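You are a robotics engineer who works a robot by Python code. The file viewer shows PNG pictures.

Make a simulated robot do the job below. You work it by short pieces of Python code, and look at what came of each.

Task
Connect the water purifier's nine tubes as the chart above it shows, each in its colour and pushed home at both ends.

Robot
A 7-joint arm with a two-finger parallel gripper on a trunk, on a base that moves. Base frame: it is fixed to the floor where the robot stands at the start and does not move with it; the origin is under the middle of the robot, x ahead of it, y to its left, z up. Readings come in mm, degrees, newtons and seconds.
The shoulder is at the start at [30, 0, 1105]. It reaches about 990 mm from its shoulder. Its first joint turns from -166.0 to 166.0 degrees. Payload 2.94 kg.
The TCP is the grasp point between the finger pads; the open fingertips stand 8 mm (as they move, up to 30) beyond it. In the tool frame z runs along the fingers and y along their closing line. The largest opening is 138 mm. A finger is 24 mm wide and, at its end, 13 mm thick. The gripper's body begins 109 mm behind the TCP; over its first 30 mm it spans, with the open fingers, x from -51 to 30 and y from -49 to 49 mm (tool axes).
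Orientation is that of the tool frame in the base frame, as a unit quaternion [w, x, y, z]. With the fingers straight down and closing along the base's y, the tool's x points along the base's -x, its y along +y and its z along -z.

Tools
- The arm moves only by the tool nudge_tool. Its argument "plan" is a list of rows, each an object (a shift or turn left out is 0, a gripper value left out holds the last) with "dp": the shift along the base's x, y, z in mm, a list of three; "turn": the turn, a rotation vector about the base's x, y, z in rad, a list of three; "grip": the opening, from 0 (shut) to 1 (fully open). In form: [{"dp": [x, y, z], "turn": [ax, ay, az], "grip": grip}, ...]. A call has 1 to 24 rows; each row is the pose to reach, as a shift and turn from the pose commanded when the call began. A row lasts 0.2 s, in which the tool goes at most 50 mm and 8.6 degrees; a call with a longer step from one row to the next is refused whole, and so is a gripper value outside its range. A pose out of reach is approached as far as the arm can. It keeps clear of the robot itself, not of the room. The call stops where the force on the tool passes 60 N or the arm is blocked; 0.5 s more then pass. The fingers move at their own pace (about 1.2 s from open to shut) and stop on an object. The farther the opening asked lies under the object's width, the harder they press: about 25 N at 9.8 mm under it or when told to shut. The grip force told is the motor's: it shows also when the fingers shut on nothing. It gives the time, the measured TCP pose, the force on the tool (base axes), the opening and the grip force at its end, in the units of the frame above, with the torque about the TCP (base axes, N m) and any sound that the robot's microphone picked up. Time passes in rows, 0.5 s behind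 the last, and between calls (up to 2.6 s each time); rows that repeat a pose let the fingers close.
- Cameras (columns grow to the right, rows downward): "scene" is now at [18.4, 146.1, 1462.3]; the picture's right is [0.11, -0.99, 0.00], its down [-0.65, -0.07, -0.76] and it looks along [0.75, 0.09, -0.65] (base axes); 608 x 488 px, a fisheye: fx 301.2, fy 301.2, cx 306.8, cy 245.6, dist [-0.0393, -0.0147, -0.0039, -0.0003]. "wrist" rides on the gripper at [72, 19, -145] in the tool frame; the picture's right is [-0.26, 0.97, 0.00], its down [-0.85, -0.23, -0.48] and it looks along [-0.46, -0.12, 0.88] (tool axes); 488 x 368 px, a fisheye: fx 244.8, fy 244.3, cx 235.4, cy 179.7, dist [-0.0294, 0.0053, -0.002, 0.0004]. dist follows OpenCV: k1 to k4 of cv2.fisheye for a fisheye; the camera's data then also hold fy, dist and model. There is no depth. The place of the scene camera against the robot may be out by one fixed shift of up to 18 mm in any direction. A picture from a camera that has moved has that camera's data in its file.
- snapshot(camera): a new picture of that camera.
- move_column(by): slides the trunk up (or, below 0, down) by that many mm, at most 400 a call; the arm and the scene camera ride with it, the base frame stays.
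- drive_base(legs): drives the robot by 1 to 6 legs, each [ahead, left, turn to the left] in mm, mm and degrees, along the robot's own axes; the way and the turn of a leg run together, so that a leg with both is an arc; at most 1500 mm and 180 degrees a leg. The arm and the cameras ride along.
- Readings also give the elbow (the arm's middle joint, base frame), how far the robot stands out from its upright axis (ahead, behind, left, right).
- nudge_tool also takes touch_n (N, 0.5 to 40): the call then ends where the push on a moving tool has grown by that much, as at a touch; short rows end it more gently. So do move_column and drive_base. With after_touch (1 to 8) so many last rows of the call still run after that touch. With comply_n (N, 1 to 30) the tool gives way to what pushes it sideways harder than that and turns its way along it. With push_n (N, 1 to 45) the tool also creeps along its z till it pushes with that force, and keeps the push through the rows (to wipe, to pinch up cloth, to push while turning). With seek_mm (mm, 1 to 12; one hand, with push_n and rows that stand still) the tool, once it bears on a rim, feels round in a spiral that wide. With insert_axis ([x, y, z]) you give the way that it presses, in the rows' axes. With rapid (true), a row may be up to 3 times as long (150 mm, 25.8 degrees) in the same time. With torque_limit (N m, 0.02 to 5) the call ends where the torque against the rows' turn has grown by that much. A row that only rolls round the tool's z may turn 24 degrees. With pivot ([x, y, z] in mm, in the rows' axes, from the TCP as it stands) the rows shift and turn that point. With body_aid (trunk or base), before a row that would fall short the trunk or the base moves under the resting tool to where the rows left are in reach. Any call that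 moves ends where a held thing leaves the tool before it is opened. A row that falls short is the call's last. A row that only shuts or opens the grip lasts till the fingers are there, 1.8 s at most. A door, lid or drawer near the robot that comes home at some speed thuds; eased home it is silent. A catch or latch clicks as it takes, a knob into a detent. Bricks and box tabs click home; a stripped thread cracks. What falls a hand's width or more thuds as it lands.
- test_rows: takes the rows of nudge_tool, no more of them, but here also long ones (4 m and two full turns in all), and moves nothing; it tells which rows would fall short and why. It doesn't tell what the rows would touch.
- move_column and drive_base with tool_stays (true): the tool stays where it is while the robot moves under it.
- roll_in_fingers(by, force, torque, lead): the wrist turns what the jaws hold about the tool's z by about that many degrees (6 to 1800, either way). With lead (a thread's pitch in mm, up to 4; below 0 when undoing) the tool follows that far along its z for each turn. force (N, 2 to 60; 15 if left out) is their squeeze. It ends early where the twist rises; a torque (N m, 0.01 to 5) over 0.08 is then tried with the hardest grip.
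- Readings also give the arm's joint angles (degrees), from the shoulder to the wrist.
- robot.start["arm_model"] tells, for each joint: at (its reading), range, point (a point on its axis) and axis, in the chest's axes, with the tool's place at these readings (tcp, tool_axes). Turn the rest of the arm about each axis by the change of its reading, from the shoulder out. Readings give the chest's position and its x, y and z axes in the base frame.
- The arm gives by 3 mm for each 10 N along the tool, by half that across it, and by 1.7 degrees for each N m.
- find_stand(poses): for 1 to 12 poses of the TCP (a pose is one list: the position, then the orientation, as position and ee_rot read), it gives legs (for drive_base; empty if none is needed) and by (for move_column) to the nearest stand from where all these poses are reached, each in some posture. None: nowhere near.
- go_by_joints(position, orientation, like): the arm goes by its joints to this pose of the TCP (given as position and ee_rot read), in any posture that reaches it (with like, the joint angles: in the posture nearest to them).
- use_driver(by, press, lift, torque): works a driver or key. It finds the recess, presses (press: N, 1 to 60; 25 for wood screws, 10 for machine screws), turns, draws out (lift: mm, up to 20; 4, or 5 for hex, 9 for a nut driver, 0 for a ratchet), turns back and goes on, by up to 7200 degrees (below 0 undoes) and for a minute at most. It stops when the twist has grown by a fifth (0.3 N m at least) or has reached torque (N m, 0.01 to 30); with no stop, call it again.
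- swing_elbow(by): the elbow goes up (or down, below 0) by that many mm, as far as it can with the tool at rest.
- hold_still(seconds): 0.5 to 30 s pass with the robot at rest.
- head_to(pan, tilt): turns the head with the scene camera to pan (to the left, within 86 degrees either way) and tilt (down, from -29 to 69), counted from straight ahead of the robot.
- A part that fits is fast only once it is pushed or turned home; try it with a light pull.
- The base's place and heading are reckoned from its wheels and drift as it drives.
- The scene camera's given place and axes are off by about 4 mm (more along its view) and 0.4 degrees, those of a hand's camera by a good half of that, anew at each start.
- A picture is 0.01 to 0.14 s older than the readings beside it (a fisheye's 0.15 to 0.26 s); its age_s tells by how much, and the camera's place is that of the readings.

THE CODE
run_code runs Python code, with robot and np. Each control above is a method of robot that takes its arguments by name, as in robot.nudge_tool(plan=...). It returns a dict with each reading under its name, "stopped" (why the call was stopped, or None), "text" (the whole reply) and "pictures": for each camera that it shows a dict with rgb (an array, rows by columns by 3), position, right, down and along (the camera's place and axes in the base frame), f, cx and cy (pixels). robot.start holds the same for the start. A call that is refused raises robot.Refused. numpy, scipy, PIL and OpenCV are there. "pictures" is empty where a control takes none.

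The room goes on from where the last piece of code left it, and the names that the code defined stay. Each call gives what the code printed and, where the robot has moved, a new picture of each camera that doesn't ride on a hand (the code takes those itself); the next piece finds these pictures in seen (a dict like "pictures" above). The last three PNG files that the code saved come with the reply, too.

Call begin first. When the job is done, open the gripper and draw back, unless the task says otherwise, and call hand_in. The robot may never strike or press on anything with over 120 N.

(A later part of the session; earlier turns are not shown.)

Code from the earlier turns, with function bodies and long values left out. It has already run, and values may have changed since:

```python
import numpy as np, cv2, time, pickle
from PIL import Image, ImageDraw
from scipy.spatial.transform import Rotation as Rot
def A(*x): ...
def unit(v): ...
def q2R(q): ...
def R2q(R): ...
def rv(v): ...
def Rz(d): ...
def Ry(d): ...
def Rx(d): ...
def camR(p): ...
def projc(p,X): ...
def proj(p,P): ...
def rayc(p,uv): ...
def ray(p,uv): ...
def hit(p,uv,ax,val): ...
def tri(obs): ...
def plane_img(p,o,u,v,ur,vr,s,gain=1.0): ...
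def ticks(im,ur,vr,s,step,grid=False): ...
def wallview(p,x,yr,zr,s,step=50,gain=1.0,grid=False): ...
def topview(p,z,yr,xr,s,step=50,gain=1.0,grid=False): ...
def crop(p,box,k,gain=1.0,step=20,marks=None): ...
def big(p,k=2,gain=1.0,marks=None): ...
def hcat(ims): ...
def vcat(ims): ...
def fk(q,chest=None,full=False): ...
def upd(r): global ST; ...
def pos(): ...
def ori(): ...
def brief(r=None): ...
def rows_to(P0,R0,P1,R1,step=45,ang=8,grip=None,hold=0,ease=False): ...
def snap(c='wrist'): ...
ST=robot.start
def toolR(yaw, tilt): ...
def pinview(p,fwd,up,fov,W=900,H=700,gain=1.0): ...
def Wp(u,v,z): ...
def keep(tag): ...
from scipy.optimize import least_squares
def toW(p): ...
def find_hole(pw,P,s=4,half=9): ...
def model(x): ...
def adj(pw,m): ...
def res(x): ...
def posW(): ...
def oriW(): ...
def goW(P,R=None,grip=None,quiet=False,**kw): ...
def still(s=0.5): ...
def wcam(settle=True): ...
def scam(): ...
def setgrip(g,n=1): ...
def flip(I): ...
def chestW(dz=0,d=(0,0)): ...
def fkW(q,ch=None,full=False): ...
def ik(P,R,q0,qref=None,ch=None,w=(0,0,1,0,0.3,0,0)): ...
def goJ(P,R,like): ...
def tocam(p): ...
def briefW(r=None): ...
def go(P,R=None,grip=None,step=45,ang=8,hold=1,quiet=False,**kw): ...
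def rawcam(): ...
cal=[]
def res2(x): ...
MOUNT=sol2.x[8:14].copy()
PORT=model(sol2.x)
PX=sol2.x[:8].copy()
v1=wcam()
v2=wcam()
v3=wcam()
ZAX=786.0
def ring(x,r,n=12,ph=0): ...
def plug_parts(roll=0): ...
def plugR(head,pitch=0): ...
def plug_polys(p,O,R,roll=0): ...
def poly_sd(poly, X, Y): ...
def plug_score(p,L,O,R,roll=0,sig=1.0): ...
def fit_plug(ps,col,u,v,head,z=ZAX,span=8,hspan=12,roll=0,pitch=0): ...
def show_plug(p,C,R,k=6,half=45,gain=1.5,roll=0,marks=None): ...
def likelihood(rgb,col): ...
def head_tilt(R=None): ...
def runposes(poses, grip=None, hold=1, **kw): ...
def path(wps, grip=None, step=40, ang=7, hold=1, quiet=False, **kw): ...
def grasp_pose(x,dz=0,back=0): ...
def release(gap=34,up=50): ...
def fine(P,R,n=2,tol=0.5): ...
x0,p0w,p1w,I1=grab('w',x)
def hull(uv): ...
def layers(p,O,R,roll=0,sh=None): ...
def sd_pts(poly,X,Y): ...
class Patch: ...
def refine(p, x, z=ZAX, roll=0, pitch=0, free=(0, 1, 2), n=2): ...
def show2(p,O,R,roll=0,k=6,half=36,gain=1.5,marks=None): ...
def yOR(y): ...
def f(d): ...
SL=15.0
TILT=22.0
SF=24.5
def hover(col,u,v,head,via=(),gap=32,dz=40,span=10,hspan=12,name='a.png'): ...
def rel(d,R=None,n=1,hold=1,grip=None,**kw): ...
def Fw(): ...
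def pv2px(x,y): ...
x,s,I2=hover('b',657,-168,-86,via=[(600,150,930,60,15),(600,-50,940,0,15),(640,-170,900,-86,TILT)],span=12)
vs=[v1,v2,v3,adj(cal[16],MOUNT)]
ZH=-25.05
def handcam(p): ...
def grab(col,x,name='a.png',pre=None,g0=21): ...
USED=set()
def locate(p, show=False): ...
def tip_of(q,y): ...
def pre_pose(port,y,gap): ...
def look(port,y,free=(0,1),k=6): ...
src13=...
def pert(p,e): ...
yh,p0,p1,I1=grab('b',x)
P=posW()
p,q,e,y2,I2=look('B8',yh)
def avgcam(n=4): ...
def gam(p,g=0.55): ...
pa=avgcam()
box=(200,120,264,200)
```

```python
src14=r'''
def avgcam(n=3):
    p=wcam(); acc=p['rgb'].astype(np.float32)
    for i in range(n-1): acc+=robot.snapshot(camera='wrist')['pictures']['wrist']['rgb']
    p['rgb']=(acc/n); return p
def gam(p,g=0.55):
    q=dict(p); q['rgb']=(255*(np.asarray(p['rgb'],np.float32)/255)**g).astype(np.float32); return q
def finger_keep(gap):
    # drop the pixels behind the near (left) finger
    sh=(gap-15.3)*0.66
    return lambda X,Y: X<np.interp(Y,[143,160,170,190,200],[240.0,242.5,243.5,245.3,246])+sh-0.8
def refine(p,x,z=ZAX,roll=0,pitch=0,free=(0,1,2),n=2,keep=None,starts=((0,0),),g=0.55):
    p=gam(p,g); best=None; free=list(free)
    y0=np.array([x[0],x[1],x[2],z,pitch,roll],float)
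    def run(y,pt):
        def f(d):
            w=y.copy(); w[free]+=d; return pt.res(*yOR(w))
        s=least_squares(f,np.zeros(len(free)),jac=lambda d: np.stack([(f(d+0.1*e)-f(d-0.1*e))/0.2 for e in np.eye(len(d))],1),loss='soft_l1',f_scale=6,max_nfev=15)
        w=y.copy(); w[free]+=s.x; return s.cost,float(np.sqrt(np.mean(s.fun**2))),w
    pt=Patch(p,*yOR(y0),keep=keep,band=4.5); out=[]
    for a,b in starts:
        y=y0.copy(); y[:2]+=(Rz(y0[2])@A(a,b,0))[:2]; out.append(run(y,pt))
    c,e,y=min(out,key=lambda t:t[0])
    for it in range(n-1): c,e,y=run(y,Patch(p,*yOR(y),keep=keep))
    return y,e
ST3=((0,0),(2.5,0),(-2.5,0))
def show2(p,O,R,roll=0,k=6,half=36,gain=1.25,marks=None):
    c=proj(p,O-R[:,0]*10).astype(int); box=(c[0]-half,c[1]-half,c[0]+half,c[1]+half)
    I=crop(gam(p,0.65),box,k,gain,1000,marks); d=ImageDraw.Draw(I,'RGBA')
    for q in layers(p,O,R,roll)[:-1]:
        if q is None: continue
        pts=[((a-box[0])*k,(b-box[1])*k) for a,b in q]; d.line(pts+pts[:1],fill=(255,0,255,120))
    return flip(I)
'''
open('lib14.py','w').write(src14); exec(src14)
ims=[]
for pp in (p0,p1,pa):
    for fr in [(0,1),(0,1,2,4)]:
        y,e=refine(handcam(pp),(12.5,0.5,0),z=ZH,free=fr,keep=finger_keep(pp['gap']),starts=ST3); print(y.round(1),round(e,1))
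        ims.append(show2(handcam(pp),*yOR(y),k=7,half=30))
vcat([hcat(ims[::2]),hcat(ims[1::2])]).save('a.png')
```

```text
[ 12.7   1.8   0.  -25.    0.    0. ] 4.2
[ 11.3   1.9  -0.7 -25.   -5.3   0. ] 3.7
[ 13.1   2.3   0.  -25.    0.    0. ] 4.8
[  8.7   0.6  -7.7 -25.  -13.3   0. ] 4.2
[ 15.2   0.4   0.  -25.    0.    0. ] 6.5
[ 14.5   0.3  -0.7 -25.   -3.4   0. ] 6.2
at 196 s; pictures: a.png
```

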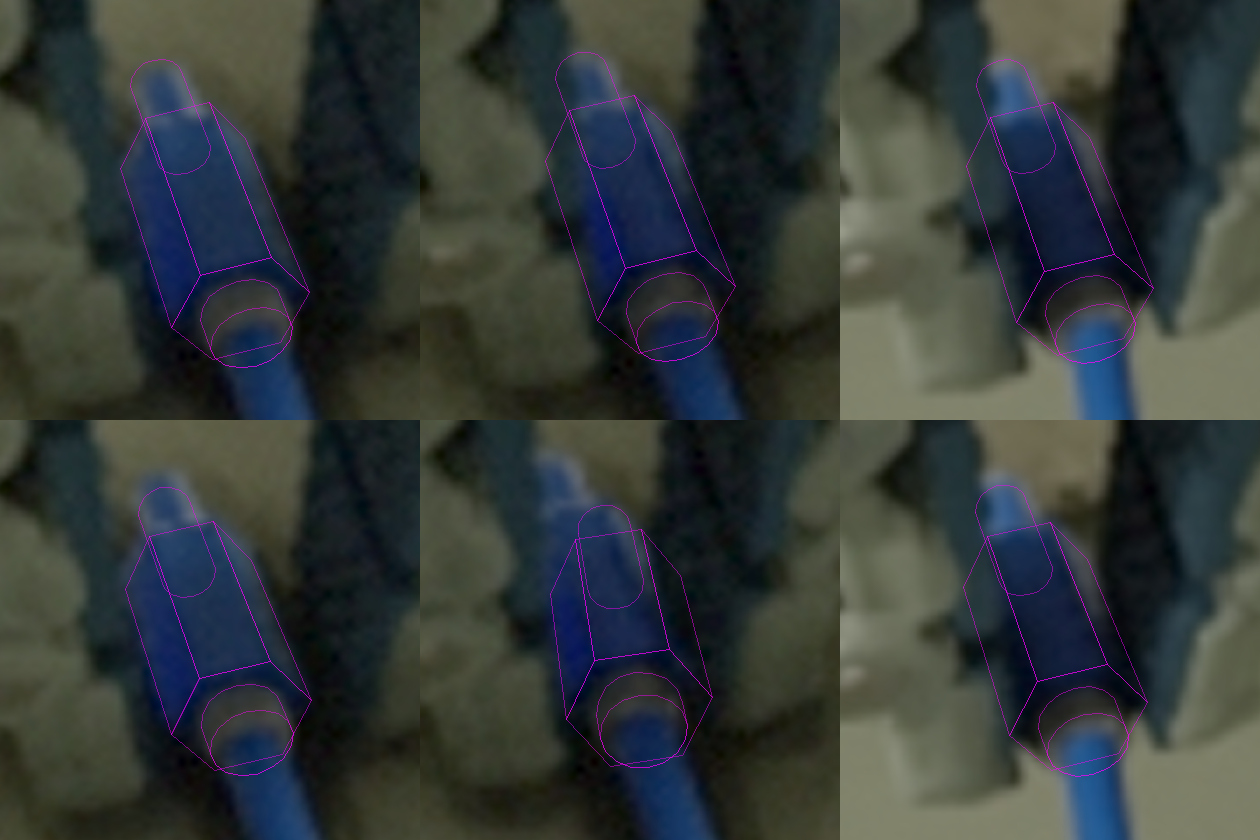

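```python
for p_ in cal[:8]:
    c=tocam(p_); print(c['position'].round(1),c['along'].round(4),c['right'].round(4))
print()
for p_ in (p0w,p1w,p0,p1,p,pa):
    c=tocam(p_); print(c['position'].round(1),c['along'].round(4),c['right'].round(4), p_['tcp'].round(1))
print(ST['ee_rot'])
r=robot.snapshot(camera='wrist'); print(r.keys(), r['text'])
```

```text
[  73.9   20.1 -145.3] [-0.46 -0.12  0.88] [-0.26  0.97  0.  ]
[  73.1   20.2 -145.1] [-0.46 -0.12  0.88] [-0.26  0.97 -0.  ]
[  71.5   18.4 -146.2] [-0.46 -0.12  0.88] [-0.26  0.97  0.  ]
[  71.5   20.1 -145.9] [-0.46 -0.13  0.88] [-0.26  0.97  0.  ]
[  71.5   19.8 -145.5] [-0.46 -0.12  0.88] [-0.26  0.97 -0.  ]
[  73.    19.6 -145.5] [-0.46 -0.13  0.88] [-0.26  0.96  0.  ]
[  71.8   20.6 -147. ] [-0.46 -0.12  0.88] [-0.26  0.97 -0.  ]
[  71.    21.  -144.9] [-0.46 -0.12  0.88] [-0.26  0.97  0.  ]

[  73.2   20.  -140.5] [-0.46 -0.13  0.88] [-0.26  0.96  0.  ] [492.1 100.2 812.7]
[  72.5   19.9 -142. ] [-0.46 -0.13  0.88] [-0.27  0.96 -0.  ] [491.3 100.  810.6]
[  73.    22.1 -140.9] [-0.46 -0.13  0.88] [-0.26  0.96  0.  ] [ 655.3 -148.7  812. ]
[  72.6   22.6 -139.8] [-0.46 -0.13  0.88] [-0.26  0.96  0.  ] [ 655.3 -148.7  812. ]
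[  72.5   20.9 -142.1] [-0.46 -0.13  0.88] [-0.26  0.97  0.  ] [ 707.5 -338.9  928.5]
[  72.5   20.9 -142.1] [-0.46 -0.13  0.88] [-0.26  0.97  0.  ] [ 707.5 -338.9  928.4]
[0.193, -0.083, 0.978, 0.015]
dict_keys(['stopped', 'text', 'taken', 'pictures']) taken
at 196 s; pictures: none, as the robot has not moved
```

```python
allp=[tocam(p_) for p_ in cal]+[tocam(adj(p_,-MOUNT)) for p_ in (v1,v2,v3,p0w,p1w,p0,p1,pa)]
Pm=np.array([c['position'] for c in allp]); print(Pm.mean(0),Pm.std(0))
Rm=Rot.from_matrix(np.array([camR(c) for c in allp])).mean().as_matrix(); print(Rm.T.round(4).tolist())
base=dict(allp[0]); base['position']=np.clip(Pm.mean(0),A(71.5,18.5,-145.5),A(72.5,19.5,-144.5)); base['right'],base['down'],base['along']=Rm.T
CT=adj(base,MOUNT); CAMP=CT['position']; CAMR=camR(CT); print(CAMP)
pickle.dump((CAMP,CAMR),open('cal2.pkl','wb'))
src15=r'''
def fixcam(p):
    # p: mount-corrected picture with tcp and R; fuse the two noisy readings under one fixed mount
    Rc=camR(p)@CAMR.T
    R=Rot.from_matrix(np.array([Rc,p['R']])).mean().as_matrix()
    tcp=0.5*(p['tcp']+p['position']-Rc@CAMP)
    q=dict(p); q['tcp']=tcp; q['R']=R; q['position']=tcp+R@CAMP; q['right'],q['down'],q['along']=(R@CAMR).T
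    return q
def wcam(settle=True):
    if settle: still(0.5)
    p=toW(robot.snapshot(camera='wrist')['pictures']['wrist']); p['tcp']=posW(); p['R']=oriW(); p['gap']=ST['finger_gap']
    return fixcam(adj(p,MOUNT))
'''
open('lib15.py','w').write(src15); exec(src15)
for pp in (p0,p1,pa):
    pp=fixcam(pp)
    y,e=refine(handcam(pp),(12.5,0.5,0),z=ZH,free=(0,1),keep=finger_keep(pp['gap']),starts=ST3); print(y.round(1),round(e,1),pp['tcp'].round(1))
```

```text
[  71.77   19.69 -145.26] [0.77 0.84 0.95]
[[-0.2619, 0.9651, 0.0001], [-0.8488, -0.2303, -0.476], [-0.4593, -0.1247, 0.8795]]
[  73.16   21.02 -141.79]
[ 13.5   1.1   0.  -25.    0.    0. ] 4.1 [ 655.7 -148.7  811.5]
[ 13.2   0.6   0.  -25.    0.    0. ] 4.7 [ 656.1 -149.2  811.2]
[ 13.8   0.6   0.  -25.    0.    0. ] 6.6 [ 707.8 -339.   928.7]
at 196 s; pictures: none, as the robot has not moved
```

```python
src16=r'''
def look(port,y,k=6,n=2):
    p=avgcam(n); q,f,e=locate(p)
    y2,err=refine(handcam(p),y[:3],z=y[3],pitch=y[4],roll=y[5],free=(0,1),keep=finger_keep(p['gap']),starts=ST3)
    t,d=tip_of(q,y)
    print(port,'holes',len(f),'corr',e[:3].round(1),'tip-port',(t-PORT[port]).round(1),'dir',np.degrees(d[1:]).round(1),'refit',(y2-y).round(1)[:2],round(err,1),'gap',ST['finger_gap'],'F',Fw().round(1))
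    I=show2(handcam(p),*yOR(y),k=k,marks=[proj(q,PORT[port])])
    return p,q,t-PORT[port],y2,I
'''
open('lib16.py','w').write(src16); exec(src16)
yh=A(13.5,0.6,0,ZH,0,0)
p,q,e,y2,I0=look('B8',yh)
rel(A(-12,0,0)-e,n=3,hold=2)
p,q,e,y2,I1=look('B8',yh)
rel(A(-4,0,0)-e,n=2,hold=2)
p,q,e,y2,I2=look('B8',yh)
hcat([I0,I1,I2,flip(big(gam(p,0.7),1,1.2))]).save('a.png')
```

```text
B8 holes 8 corr [ 0.6  0.5 -0.3] tip-port [-36.9  -2.2  -0.5] dir [-0.2  0.3] refit [ 0.2 -0.1] 6.8 gap 15.3 F [ 0.   0.3 -0. ]
B8 holes 6 corr [ 0.6 -0.   0.4] tip-port [-11.5  -0.4  -0.4] dir [-0.2  0.3] refit [0.1 0.1] 7.4 gap 15.3 F [-0.1 -0.1 -0.2]
B8 holes 6 corr [ 0.7 -0.8  0. ] tip-port [-4.2 -0.4 -0.3] dir [-0.3  0.3] refit [-0.1  0.2] 6.8 gap 15.3 F [-0.   0.3 -0.4]
at 199 s; pictures: scene, a.png
```

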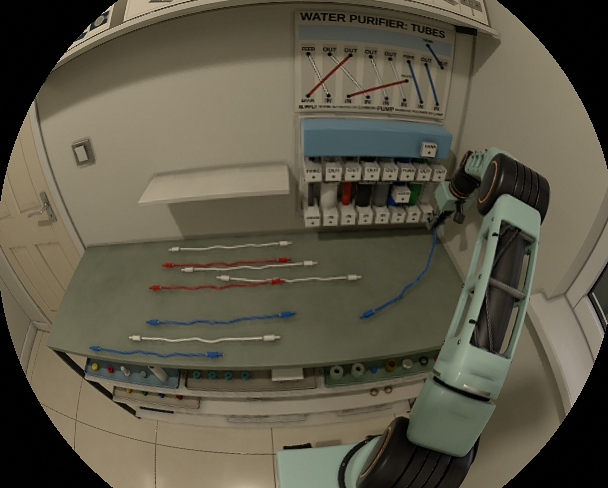

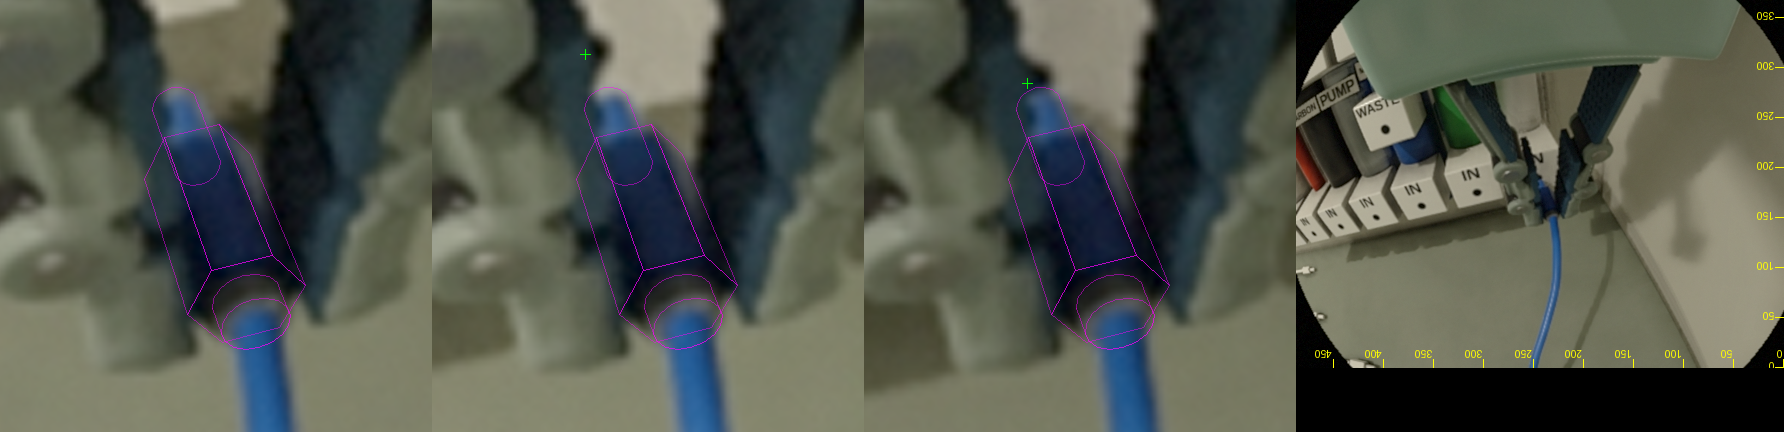

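```python
rel(A(0,0.4,0.3),hold=1)
u0=posW()[0]; d=-4.2
for i in range(12):
    r=rel(A(1.5,0,0),hold=3); d+=1.5
    print('cmd depth %.1f'%d,end=' '); briefW()
    if np.linalg.norm(Fw())>5: break
p,q,e,y2,I2=look('B8',yh); I2.save('a.png')
```

```text
cmd depth -2.7 t200 P [ 741.8 -336.4  929.4] F [-0.2  0.1 -0.6] gap 15.3 gf 25.5 q [36, 54, 8, 61, 6, 47, -35] el [344, -177, 1294] 
cmd depth -1.2 t202 P [ 743.1 -336.6  928.7] F [ 0.3 -0.3 -0.3] gap 15.3 gf 24.7 q [35, 54, 8, 60, 6, 47, -35] el [345, -177, 1291] 
cmd depth 0.3 t202 P [ 743.6 -336.6  928.9] F [-1.4  0.4  0.2] gap 15.3 gf 24.2 q [35, 54, 8, 60, 6, 47, -35] el [343, -176, 1287] 
cmd depth 1.8 t203 P [ 743.7 -336.2  929.9] F [-4.4  1.   1.2] gap 15.3 gf 24.8 q [35, 54, 8, 59, 6, 48, -35] el [349, -175, 1288] 
cmd depth 3.3 t204 P [ 747.4 -335.7  930.3] F [-3.7  0.9  1.2] gap 15.3 gf 24.3 q [35, 55, 8, 58, 6, 48, -35] el [347, -174, 1286] 
cmd depth 4.8 t205 P [ 748.3 -335.4  930.7] F [-4.   0.8  1.5] gap 15.3 gf 25.2 q [35, 55, 8, 58, 6, 48, -35] el [350, -177, 1286] 
cmd depth 6.3 t206 P [ 748.5 -336.3  929.8] F [-5.2  1.8  1.9] gap 15.3 gf 25.0 q [35, 55, 8, 57, 6, 49, -35] el [352, -175, 1284] 
B8 holes 6 corr [ 0.7  0.5 -0. ] tip-port [3.6 0.5 0.4] dir [-0.1 -0.1] refit [-0.5  0.2] 6.5 gap 15.3 F [-5.2  1.3  1.2]
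at 207 s; pictures: scene, a.png
```

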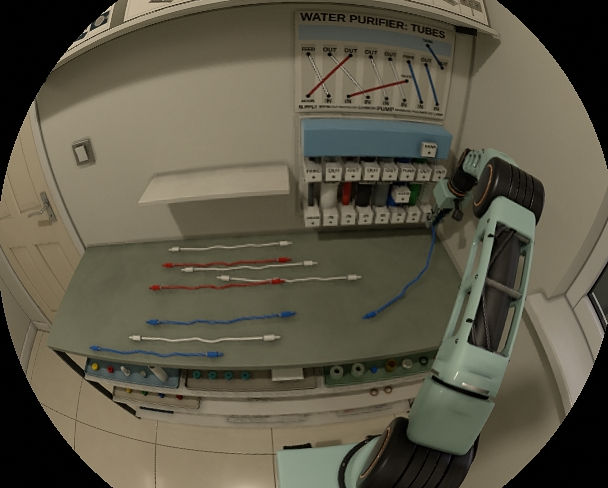

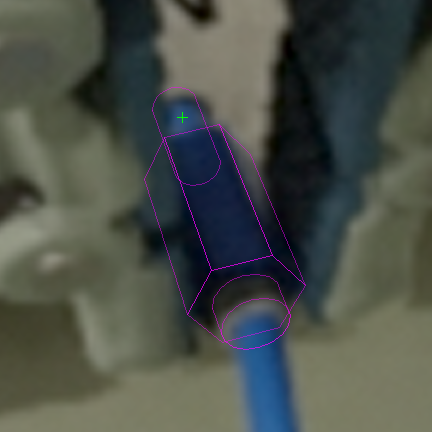

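```python
for i in range(14):
    F=Fw(); lat=np.clip(F[1:]*0.15,-0.5,0.5)
    r=rel(A(1.5,*lat),hold=3); d+=1.5
    print('cmd depth %.1f'%d,end=' '); briefW()
    if np.linalg.norm(Fw())>17: break
p,q,e,y2,I2=look('B8',yh); I2.save('a.png')
```

```text
cmd depth 7.8 t208 P [ 750.  -336.2  930.3] F [-3.8  0.   0.8] gap 15.3 gf 24.3 q [35, 56, 8, 57, 6, 49, -34] el [352, -177, 1281] 
cmd depth 9.3 t208 P [ 750.6 -337.3  930.3] F [-4.8  1.6  0.9] gap 15.3 gf 24.9 q [35, 56, 8, 56, 6, 50, -34] el [353, -174, 1278] 
cmd depth 10.8 t209 P [ 751.1 -337.3  930.4] F [-7.8  1.6  1. ] gap 15.3 gf 25.0 q [34, 56, 8, 56, 6, 50, -34] el [353, -178, 1280] 
cmd depth 12.3 t210 P [ 752.9 -336.   930.5] F [-9.3  1.   1.1] gap 15.3 gf 24.7 q [34, 56, 8, 55, 6, 50, -34] el [357, -176, 1279] 
cmd depth 13.8 t211 P [ 754.  -336.2  930.2] F [-10.9   1.6   1. ] gap 15.3 gf 25.1 q [34, 57, 8, 55, 6, 51, -34] el [356, -175, 1278] 
cmd depth 15.3 t212 P [ 754.2 -336.1  930.2] F [-11.9   0.1   0.7] gap 15.3 gf 24.4 q [34, 57, 7, 55, 6, 51, -34] el [357, -171, 1278] 
cmd depth 16.8 t213 P [ 754.7 -335.5  930.4] F [-14.6   0.8   1.6] gap 15.3 gf 25.2 q [34, 57, 7, 54, 6, 51, -34] el [359, -172, 1275] 
cmd depth 18.3 t214 P [ 759.  -336.1  930.5] F [-11.8  -0.    1. ] gap 15.3 gf 25.1 q [34, 57, 7, 53, 6, 51, -33] el [360, -174, 1271] ['heard: snap']
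cmd depth 19.8 t215 P [ 759.2 -336.   930.6] F [-11.8   0.    0.1] gap 15.3 gf 24.9 q [34, 58, 7, 53, 6, 52, -33] el [360, -174, 1271] 
cmd depth 21.3 t216 P [ 759.4 -336.2  930.8] F [-15.2   0.5   0.7] gap 15.3 gf 24.7 q [33, 58, 7, 52, 5, 52, -33] el [362, -175, 1267] 
cmd depth 22.8 t216 P [ 759.5 -336.2  930.9] F [-18.    0.3   2.2] gap 15.3 gf 24.9 q [33, 58, 7, 51, 5, 53, -33] el [363, -176, 1268] 
B8 holes 6 corr [ 0.5  0.2 -0.1] tip-port [13.2  0.5  0.5] dir [-0.2 -1.2] refit [-0.1  0. ] 6.5 gap 15.3 F [-18.3   0.9   2.1]
at 217 s; pictures: scene, a.png
```

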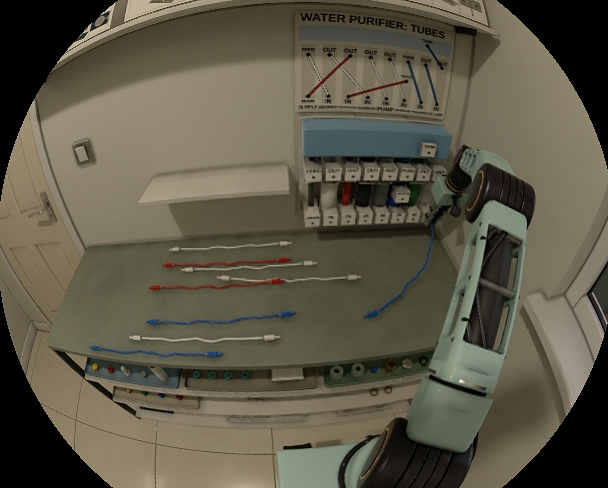

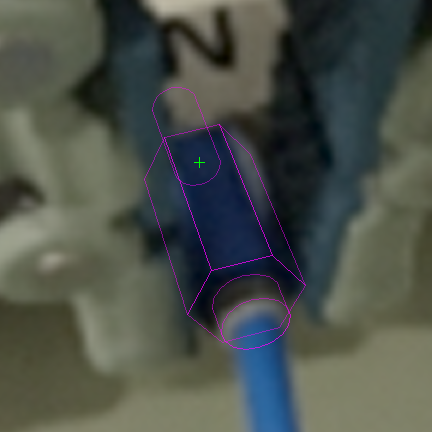

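```python
for i in range(8):
    F=Fw(); 
    if F[0]>4: break
    r=rel(A(-3 if F[0]<-6 else -1.5,0,0),hold=3); briefW()
p,q,e,y2,I1=look('B8',yh)
rel(A(Fw()[0]*0.35,0,0),hold=2); briefW()
setgrip(26/138); p=avgcam(2); I2=flip(crop(gam(p,0.65),(190,125,280,215),5,1.25,1000))
rel(A(-12,0,28),n=2,hold=0); rel(A(-40,20,30),n=3,hold=1)
USED.add('B8')
p=avgcam(2); q,f,e=locate(p)
y,er=refine(q,(PORT['B8'][0]-14,PORT['B8'][1],0),z=PORT['B8'][2],free=(0,),starts=ST3); print('hex front to face',PORT['B8'][0]-y[0]-13,er)
hcat([I1,I2,show2(q,*yOR(y)),flip(big(gam(p,0.7),1,1.2))]).save('a.png')
```

```text
t218 P [ 759.4 -336.1  930.8] F [-12.9   0.6   1.6] gap 15.3 gf 25.1 q [34, 58, 7, 52, 6, 52, -33] el [360, -175, 1268] 
t219 P [ 759.3 -336.1  930.7] F [-7.9 -1.2 -0.1] gap 15.3 gf 24.9 q [34, 57, 7, 53, 6, 51, -33] el [355, -171, 1274] 
t220 P [ 759.1 -335.9  930.7] F [-3.  -1.7 -0.4] gap 15.3 gf 24.8 q [34, 57, 7, 54, 6, 50, -34] el [355, -171, 1276] 
t221 P [ 758.9 -335.9  930.8] F [ 2.1 -2.4 -1.7] gap 15.3 gf 24.9 q [34, 56, 8, 55, 6, 50, -34] el [354, -174, 1277] 
t222 P [ 758.8 -335.8  930.9] F [ 4.2 -2.7 -1.7] gap 15.3 gf 24.9 q [34, 56, 8, 56, 6, 49, -34] el [358, -176, 1278] 
B8 holes 6 corr [ 0.3 -0.3 -0.1] tip-port [13.2  0.7  1.5] dir [-0.4  0.2] refit [-0.1  0. ] 6.2 gap 15.3 F [ 4.3 -2.9 -1.8]
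t223 P [ 758.8 -335.8  931. ] F [ 2.3 -1.9 -0.5] gap 15.3 gf 24.4 q [34, 56, 8, 55, 6, 49, -34] el [357, -176, 1278] 
hex front to face 0.6611151341784307 6.49650238780374
at 226 s; pictures: scene, a.png
```

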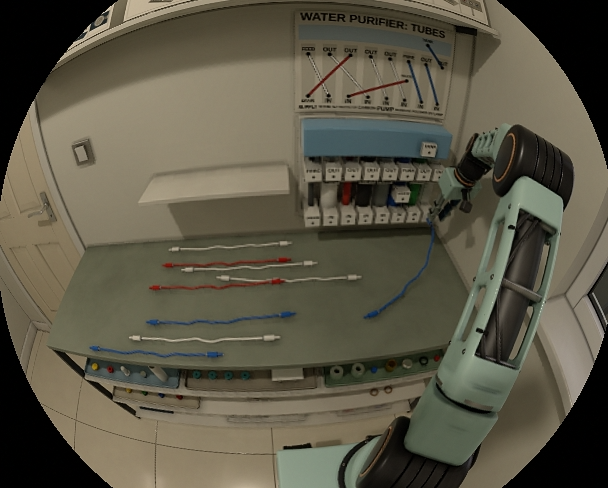

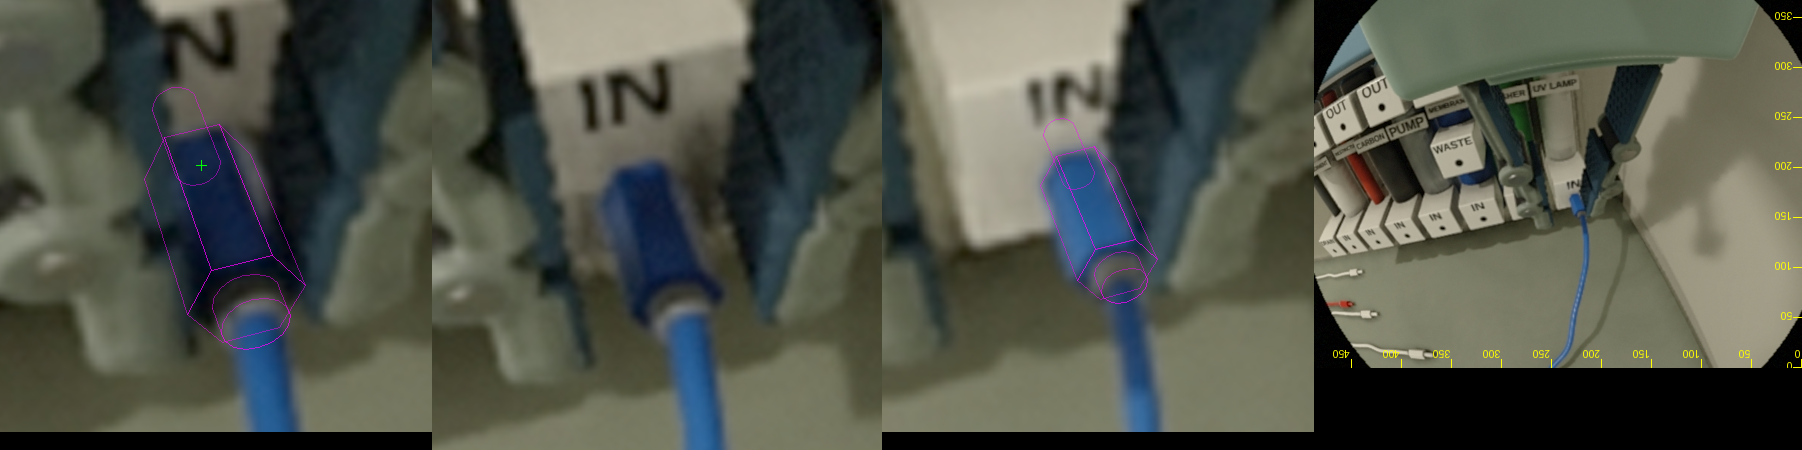

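```python
src17=r'''
def grab(col,x,name='a.png',pre=None,g0=21):
    x=np.array(x,float)
    path([grasp_pose(x,16)],quiet=True,hold=0); path([grasp_pose(x,5)],step=8,hold=1,quiet=True)
    p0=avgcam(2); y,e=refine(p0,x,starts=ST3); x0=y[:3]
    if np.hypot(*(x0-x)[:2])>5 or abs(x0[2]-x[2])>8:
        print('fit moved',x,x0); show2(p0,*yOR(y)).save(name); raise RuntimeError('check')
    x0[2]=(x0[2]+x[2])/2
    g=grasp_pose(x0,3); d=A(*g[:3])-p0['tcp']
    runposes([(posW()+d,toolR(g[3],g[4]))],hold=1,grip=g0/138)
    for it in range(3):
        r=rel((0,0,-7),n=7,hold=0,touch_n=2)
        if posW()[2]>812.6: 
            print('early stop',posW()[2].round(1)); r=rel((0,0,-4),n=4,hold=0,touch_n=3)
        p0=avgcam(2); F0=Fw(); h,t=head_tilt()
        yh,e=refine(handcam(p0),(SF-13,0.6,0),z=ZH,free=(0,1),starts=ST3,keep=finger_keep(p0['gap'])); err=yh[0]+13-SF
        if -0.9<err<1.8 and abs(yh[1])<2.8 or it==2: break
        rel((0,0,2),hold=0); rel(Rz(h)@A(err-0.3,yh[1]-0.6,0),hold=1)
    setgrip(0); p1=avgcam(2); print('grab tries',it+1,'open fit',yh[:2].round(1),'F0',F0.round(1),'z',p0['tcp'][2].round(1),end=' '); briefW()
    y1,e=refine(handcam(p1),(yh[0],0.6,0),z=ZH,free=(0,1),keep=finger_keep(p1['gap'])); print('  in hand',y1[:2].round(1),round(e,1))
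    I=hcat(([pre] if pre else [])+[show2(handcam(p1),*yOR(y1),k=5)])
    if name: I.save(name)
    if not 11<ST['finger_gap']<17: raise RuntimeError('gap')
    y1[1]=0.6
    return y1,p0,p1,I
def align(port,y,gaps=(12,4)):
    p,q,e,y2,I=look(port,y)
    for g in gaps:
        if abs(y2[0]-y[0])>2.0 or abs(y2[1]-y[1])>1.5: I.save('a.png'); raise RuntimeError('plug moved in hand?')
        n=max(1,int(np.ceil(np.linalg.norm(A(-g,0,0)-e)/10)))
        Rq=q['R']; w=Rot.from_matrix(Rz(PX[7])@toolR(0,TILT)@Rq.T).as_rotvec() if g>6 else None
        rel(A(-g,0,0)-e,R=w,n=n,hold=2)
        p,q,e,y2,I=look(port,y)
    for i in range(2):
        if np.hypot(e[1],e[2])<0.7: break
        rel(A(0,-e[1],-e[2]),hold=2); p,q,e,y2,I=look(port,y)
    return e,I
def push(port,y,e,fmax=24):
    u0=posW()[0]-e[0]; d=e[0]; snap_=False; log=[]
    rel(A(-1.0-d,-e[1]*0.7,-e[2]*0.7),hold=2); d=-1.0
    for i in range(22):
        F=Fw(); lat=np.clip(F[1:]*0.15,-0.5,0.5)*(abs(F[0])>2)
        r=rel(A(2.0,*lat),hold=3); d+=2; F=Fw(); dm=posW()[0]-u0
        s='snap' in r['text']; snap_|=s
        log.append('%.1f:%.0f%s'%(dm,-F[0],'*' if s else ''))
        if r['stopped'] or 'out of reach' in r['text']: print(' '.join(log)); briefW(); raise RuntimeError('stopped')
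        if 'heard' in r['text'] and not s: briefW()
        if not snap_ and dm<3.0 and -F[0]>8.5:
            print(' '.join(log),F); rel(A(-d-4,0,0),n=2,hold=1); raise RuntimeError('missed the hole')
        if snap_ and -F[0]>17 or -F[0]>fmax: break
    print('depth:force',' '.join(log),'side',F[1:].round(1))
    if not snap_: raise RuntimeError('no snap')
    u1=posW()[0]
    rel(A(F[0]*0.5+2,0,0),n=2,hold=3)
    for i in range(8):
        if Fw()[0]>4.5: break
        rel(A(-1.5,0,0),hold=3)
    F=Fw(); back=u1-posW()[0]; print('pull',F.round(1),'gave',round(back,1),'gap',ST['finger_gap'])
    if F[0]<4.5 or back>2.5: raise RuntimeError('pull test')
    rel(F*0.4,hold=1)
def letgo(port,side=0):
    setgrip(26/138); USED.add(port)
    rel(A(-12,0,28),n=2,hold=0); rel(A(-40,side,30),n=3,hold=1)
    p=avgcam(2); q,f,e=locate(p)
    y,er=refine(q,(PORT[port][0]-14,PORT[port][1],0),z=PORT[port][2],free=(0,),starts=ST3); print('hex front to face %.1f'%(PORT[port][0]-y[0]-13))
    return hcat([show2(q,*yOR(y),k=5),flip(big(gam(p,0.7),1,1.2))])
def top(name='b.png',yr=(600,-450),xr=(900,380),s=1.1):
    I=topview(scam(),786,yr,xr,s,50,1.3,True)
    if name: I.save(name)
    return I
'''
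open('lib17.py','w').write(src17); exec(src17)
top('b.png')
x,s,I=hover('b',542,135,-90,via=[(620,-250,1000,-20,TILT),(560,50,940,-80,TILT)],span=14)
```

```text
plug [552.02 137.97 -85.83] 0.29 6.5 t231 P [542.6 147.3 850.3] F [ 0.  -0.1 -0. ] gap 31.8 gf 0.0 q [-47, 45, -24, 98, -3, 50, 120] el [289, 195, 1336]
at 231 s; pictures: scene, b.png, a.png
```

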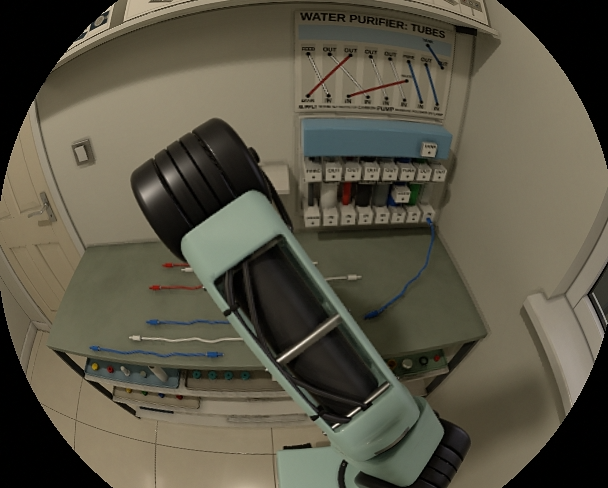

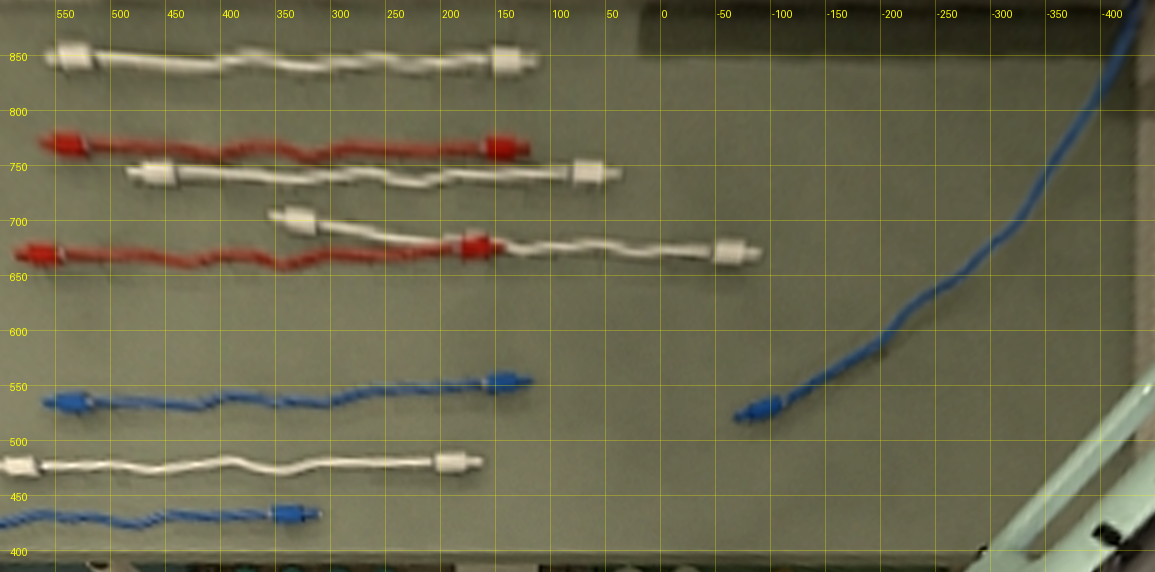

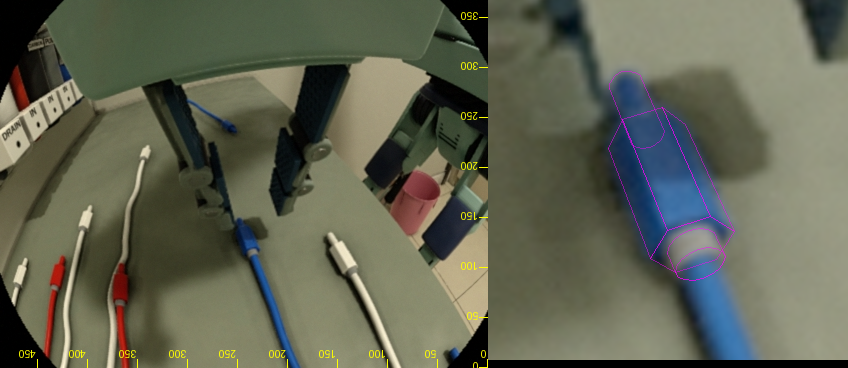

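```python
yh,p0,p1,I1=grab('b',x)
P=posW()
path([(P[0]+3,P[1]-15,850,-86,TILT),(580,-100,915,-80,TILT),(600,-220,930,-45,TILT),(640,-275,932,-10,TILT),pre_pose('B7',yh,40)],step=25,ang=6)
e,I2=align('B7',yh)
hcat([I1,I2]).save('a.png')
```

```text
grab tries 1 open fit [10.8 -0.1] F0 [0.6 0.  0. ] z 811.1 t236 P [551.5 151.  811.7] F [ 0.  -0.1  0.3] gap 15.1 gf 24.7 q [-46, 50, -23, 97, -4, 45, 118] el [306, 202, 1318] 
  in hand [10.2  0.8] 6.1
t243 P [ 706.9 -281.7  929.5] F [-0.5 -0.6 -0.1] gap 15.1 gf 25.2 q [41, 45, 20, 79, -6, 38, -25] el [306, -177, 1335] 
B7 holes 7 corr [ 0.7  0.5 -0.1] tip-port [-41.1   1.5   0.4] dir [ 0.1 -0.2] refit [0.9 0.3] 6.1 gap 15.1 F [-0.3 -0.4 -0.5]
B7 holes 5 corr [ 0.1 -0.5 -1.2] tip-port [-12.2  -0.7  -0.5] dir [ 0.1 -0.1] refit [0.3 0.4] 6.4 gap 15.1 F [ 0.1  0.1 -0.1]
B7 holes 5 corr [ 0.6 -0.3 -1.1] tip-port [-3.4 -0.5  0.2] dir [ 0.1 -0.1] refit [0.1 0.4] 6.4 gap 15.1 F [ 0.1 -0.3 -0.6]
at 246 s; pictures: scene, a.png
```

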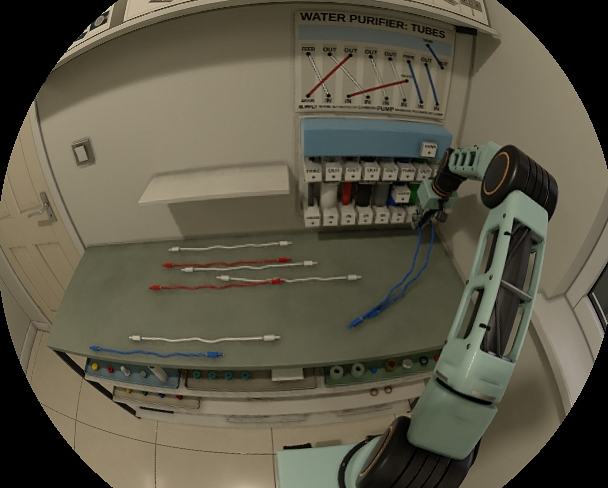

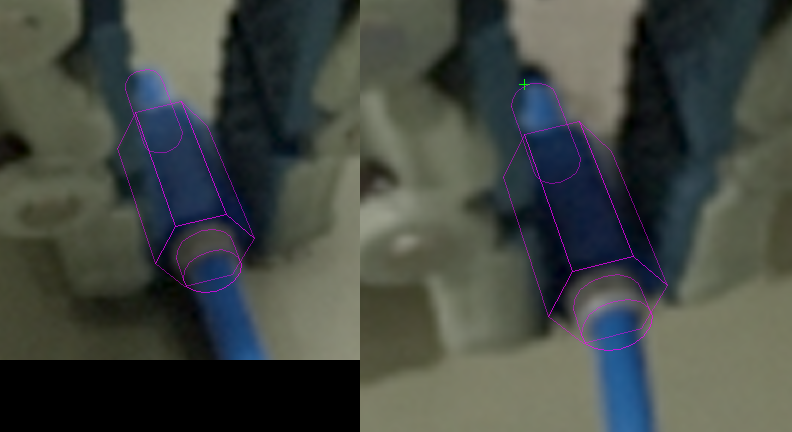

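```python
push('B7',yh,e); I=letgo('B7',10); SF=25.0
x,s,I2=hover('w',672,-62,-90,via=[(640,-200,1010,-20,TILT),(650,-70,920,-90,TILT)],span=12)
hcat([I,I2]).save('a.png')
```

```text
depth:force -1.5:5 1.5:3 3.2:5 6.0:3 6.2:6 6.1:8 7.3:11 8.8:13 12.3:10* 12.4:13 12.6:16 12.6:20 side [1.3 1. ]
pull [ 5.1 -3.3 -2.9] gave -0.2 gap 15.1
hex front to face 0.2
plug [667.77 -54.   -79.37] 0.48 11.0 t270 P [672.8 -49.4 850.4] F [-0.1  0.1 -0.1] gap 32.2 gf 0.1 q [-14, 51, -14, 81, -15, 51, 104] el [385, 65, 1306]
at 270 s; pictures: scene, a.png
```

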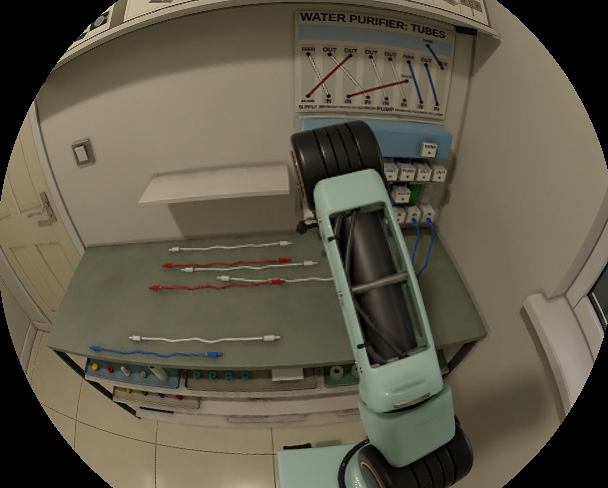

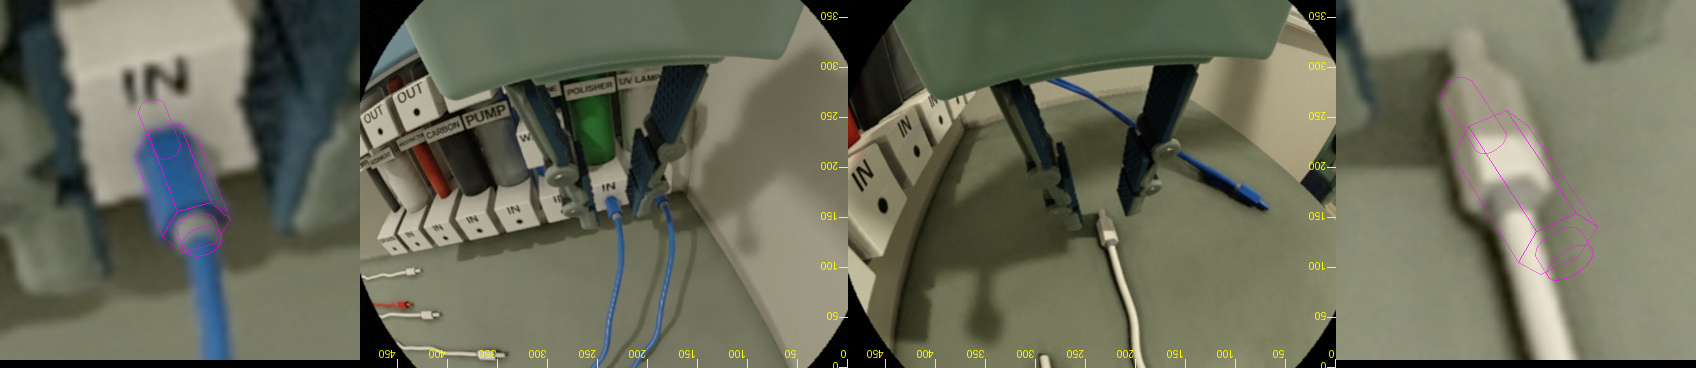

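```python
src18=r'''
def likelihood(rgb,col):
    f=cv2.GaussianBlur(np.asarray(rgb,np.float32),(0,0),0.6)+4; r,g,b=f[...,0],f[...,1],f[...,2]
    if col=='r': return np.clip((r-g)/(r+g+30),-0.05,0.6)
    if col=='b': return np.clip((b-r)/(b+r+30),-0.2,0.6)
    if col=='h': return 10*(r+0.5*b-1.5*g)/(r+g+20)
    return np.log((r+g+b)/3)
def find_plug(p,col,u,v,head,span=10,hspan=12,z=ZAX,pitch=0):
    c=[]
    for cc in (['w','h'] if col=='w' else [col]):
        x,s=fit_plug(p,cc,u,v,head,span=span,hspan=hspan,z=z,pitch=pitch); c.append(x)
    c.append(A(u,v,head)); out=[]
    for x in c:
        y,e=refine(p,x,z=z,pitch=pitch,starts=ST3+((6,0),(-6,0)))
        R=plugR(y[2],y[4]); O=A(y[0],y[1],y[3])+R[:,0]*13
        s=plug_score(p,likelihood(p['rgb'],col),O,R)
        if col=='w': s=0.5*s+0.5*plug_score(p,likelihood(p['rgb'],'h'),O,R)
        out.append((e/max(s,0.02),e,s,y))
    b=min(out,key=lambda t:t[0]); return b[3],b[1],b[2]
def hover(col,u,v,head,via=(),gap=32,dz=40,span=10,hspan=12,name='a.png',move=True):
    if move: path(list(via)+[grasp_pose((u,v,head),dz)],grip=gap/138,quiet=True)
    p=avgcam(2); y,e,s=find_plug(p,col,u,v,head,span,hspan); print('plug',y[:3].round(1),'score',round(s,2),'res',round(e,1),end=' '); briefW()
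    I=hcat([flip(big(gam(p,0.7),1,1.2)),show2(p,*yOR(y),k=5)])
    if name: I.save(name)
    return y[:3],s,I
'''
open('lib18.py','w').write(src18); exec(src18)
x,s,I2=hover('w',672,-62,-90,span=12,move=False)
```

```text
plug [669.6 -66.  -92.9] score 0.43 res 7.7 t270 P [672.7 -49.5 850.4] F [ 0.1  0.3 -0.4] gap 32.2 gf 0.0 q [-14, 51, -14, 81, -15, 51, 104] el [385, 65, 1306]
at 270 s; pictures: scene, a.png
```

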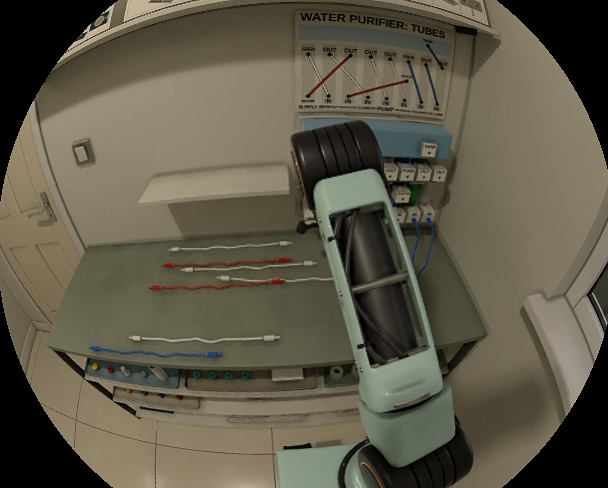

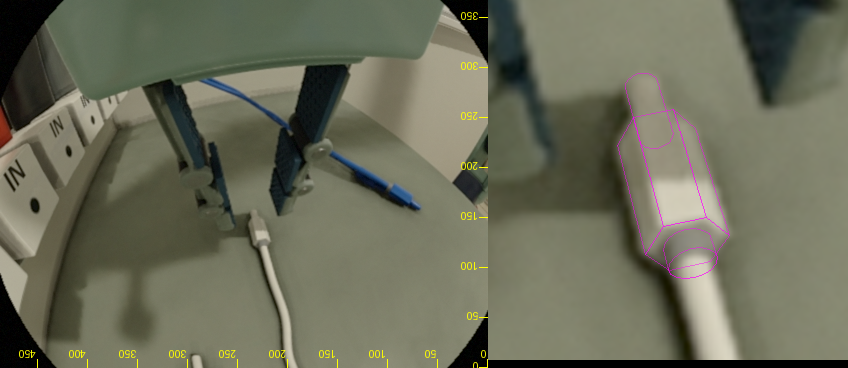

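```python
yh,p0,p1,I1=grab('w',x)
P=posW()
path([(P[0],P[1]-10,860,-90,TILT),(640,-190,915,-80,TILT),(585,-235,930,-50,TILT),(630,-228,932,-10,TILT),pre_pose('B6',yh,40)],step=25,ang=6)
e,I2=align('B6',yh)
hcat([I1,I2]).save('a.png')
```

```text
grab tries 1 open fit [11.7 -0.5] F0 [-0.1 -0.1 -0. ] z 811.6 t276 P [670.4 -53.4 811.9] F [-0.2 -0.   0.2] gap 15.2 gf 24.9 q [-14, 56, -14, 80, -13, 49, 107] el [396, 69, 1283] 
  in hand [11.7  0.3] 7.4
t282 P [ 708.6 -229.6  930.2] F [ 0.4 -0.4  0.1] gap 15.2 gf 24.5 q [43, 44, 29, 85, -19, 36, -12] el [301, -175, 1344] 
B6 holes 6 corr [ 0.4  0.2 -0.5] tip-port [-39.2  -0.8  -0. ] dir [ 0.1 -0.1] refit [0.3 0.4] 7.2 gap 15.2 F [0.2 0.1 0. ]
B6 holes 6 corr [ 1.1  0.5 -0.5] tip-port [-12.2  -0.2  -0.7] dir [-0.4 -0.2] refit [0.3 0.6] 6.6 gap 15.2 F [ 0.1  0.  -0.3]
B6 holes 6 corr [ 0.6 -0.7 -0.5] tip-port [-3.4  0.5 -0.3] dir [-0.4 -0.1] refit [0.  0.6] 6.8 gap 15.2 F [-0.  -0.2 -0.1]
at 285 s; pictures: scene, a.png
```

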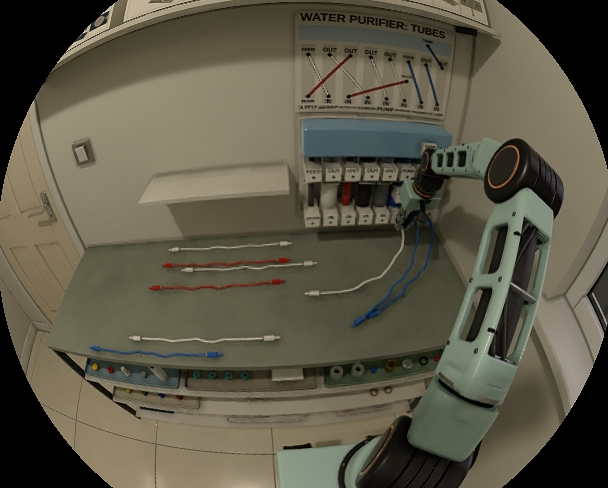

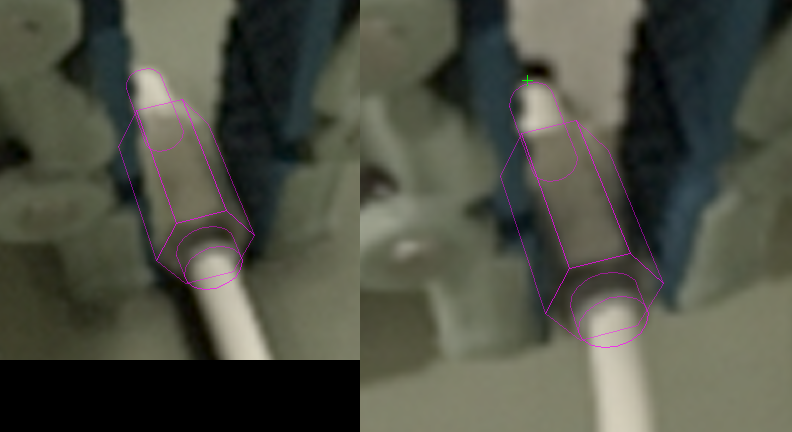

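```python
push('B6',yh,e); I=letgo('B6',10); I.save('a.png')
top('b.png',(400,-450),(800,380),1.4)
```

```text
depth:force -0.0:3 2.0:3 3.1:4 6.2:4 7.3:5 7.7:6 7.8:9 8.8:12 12.7:11* 12.6:11 12.8:14 13.0:19 side [0.8 2.4]
pull [ 7.2 -1.8 -2.5] gave 0.9 gap 15.2
hex front to face 0.9
at 305 s; pictures: scene, a.png, b.png
```

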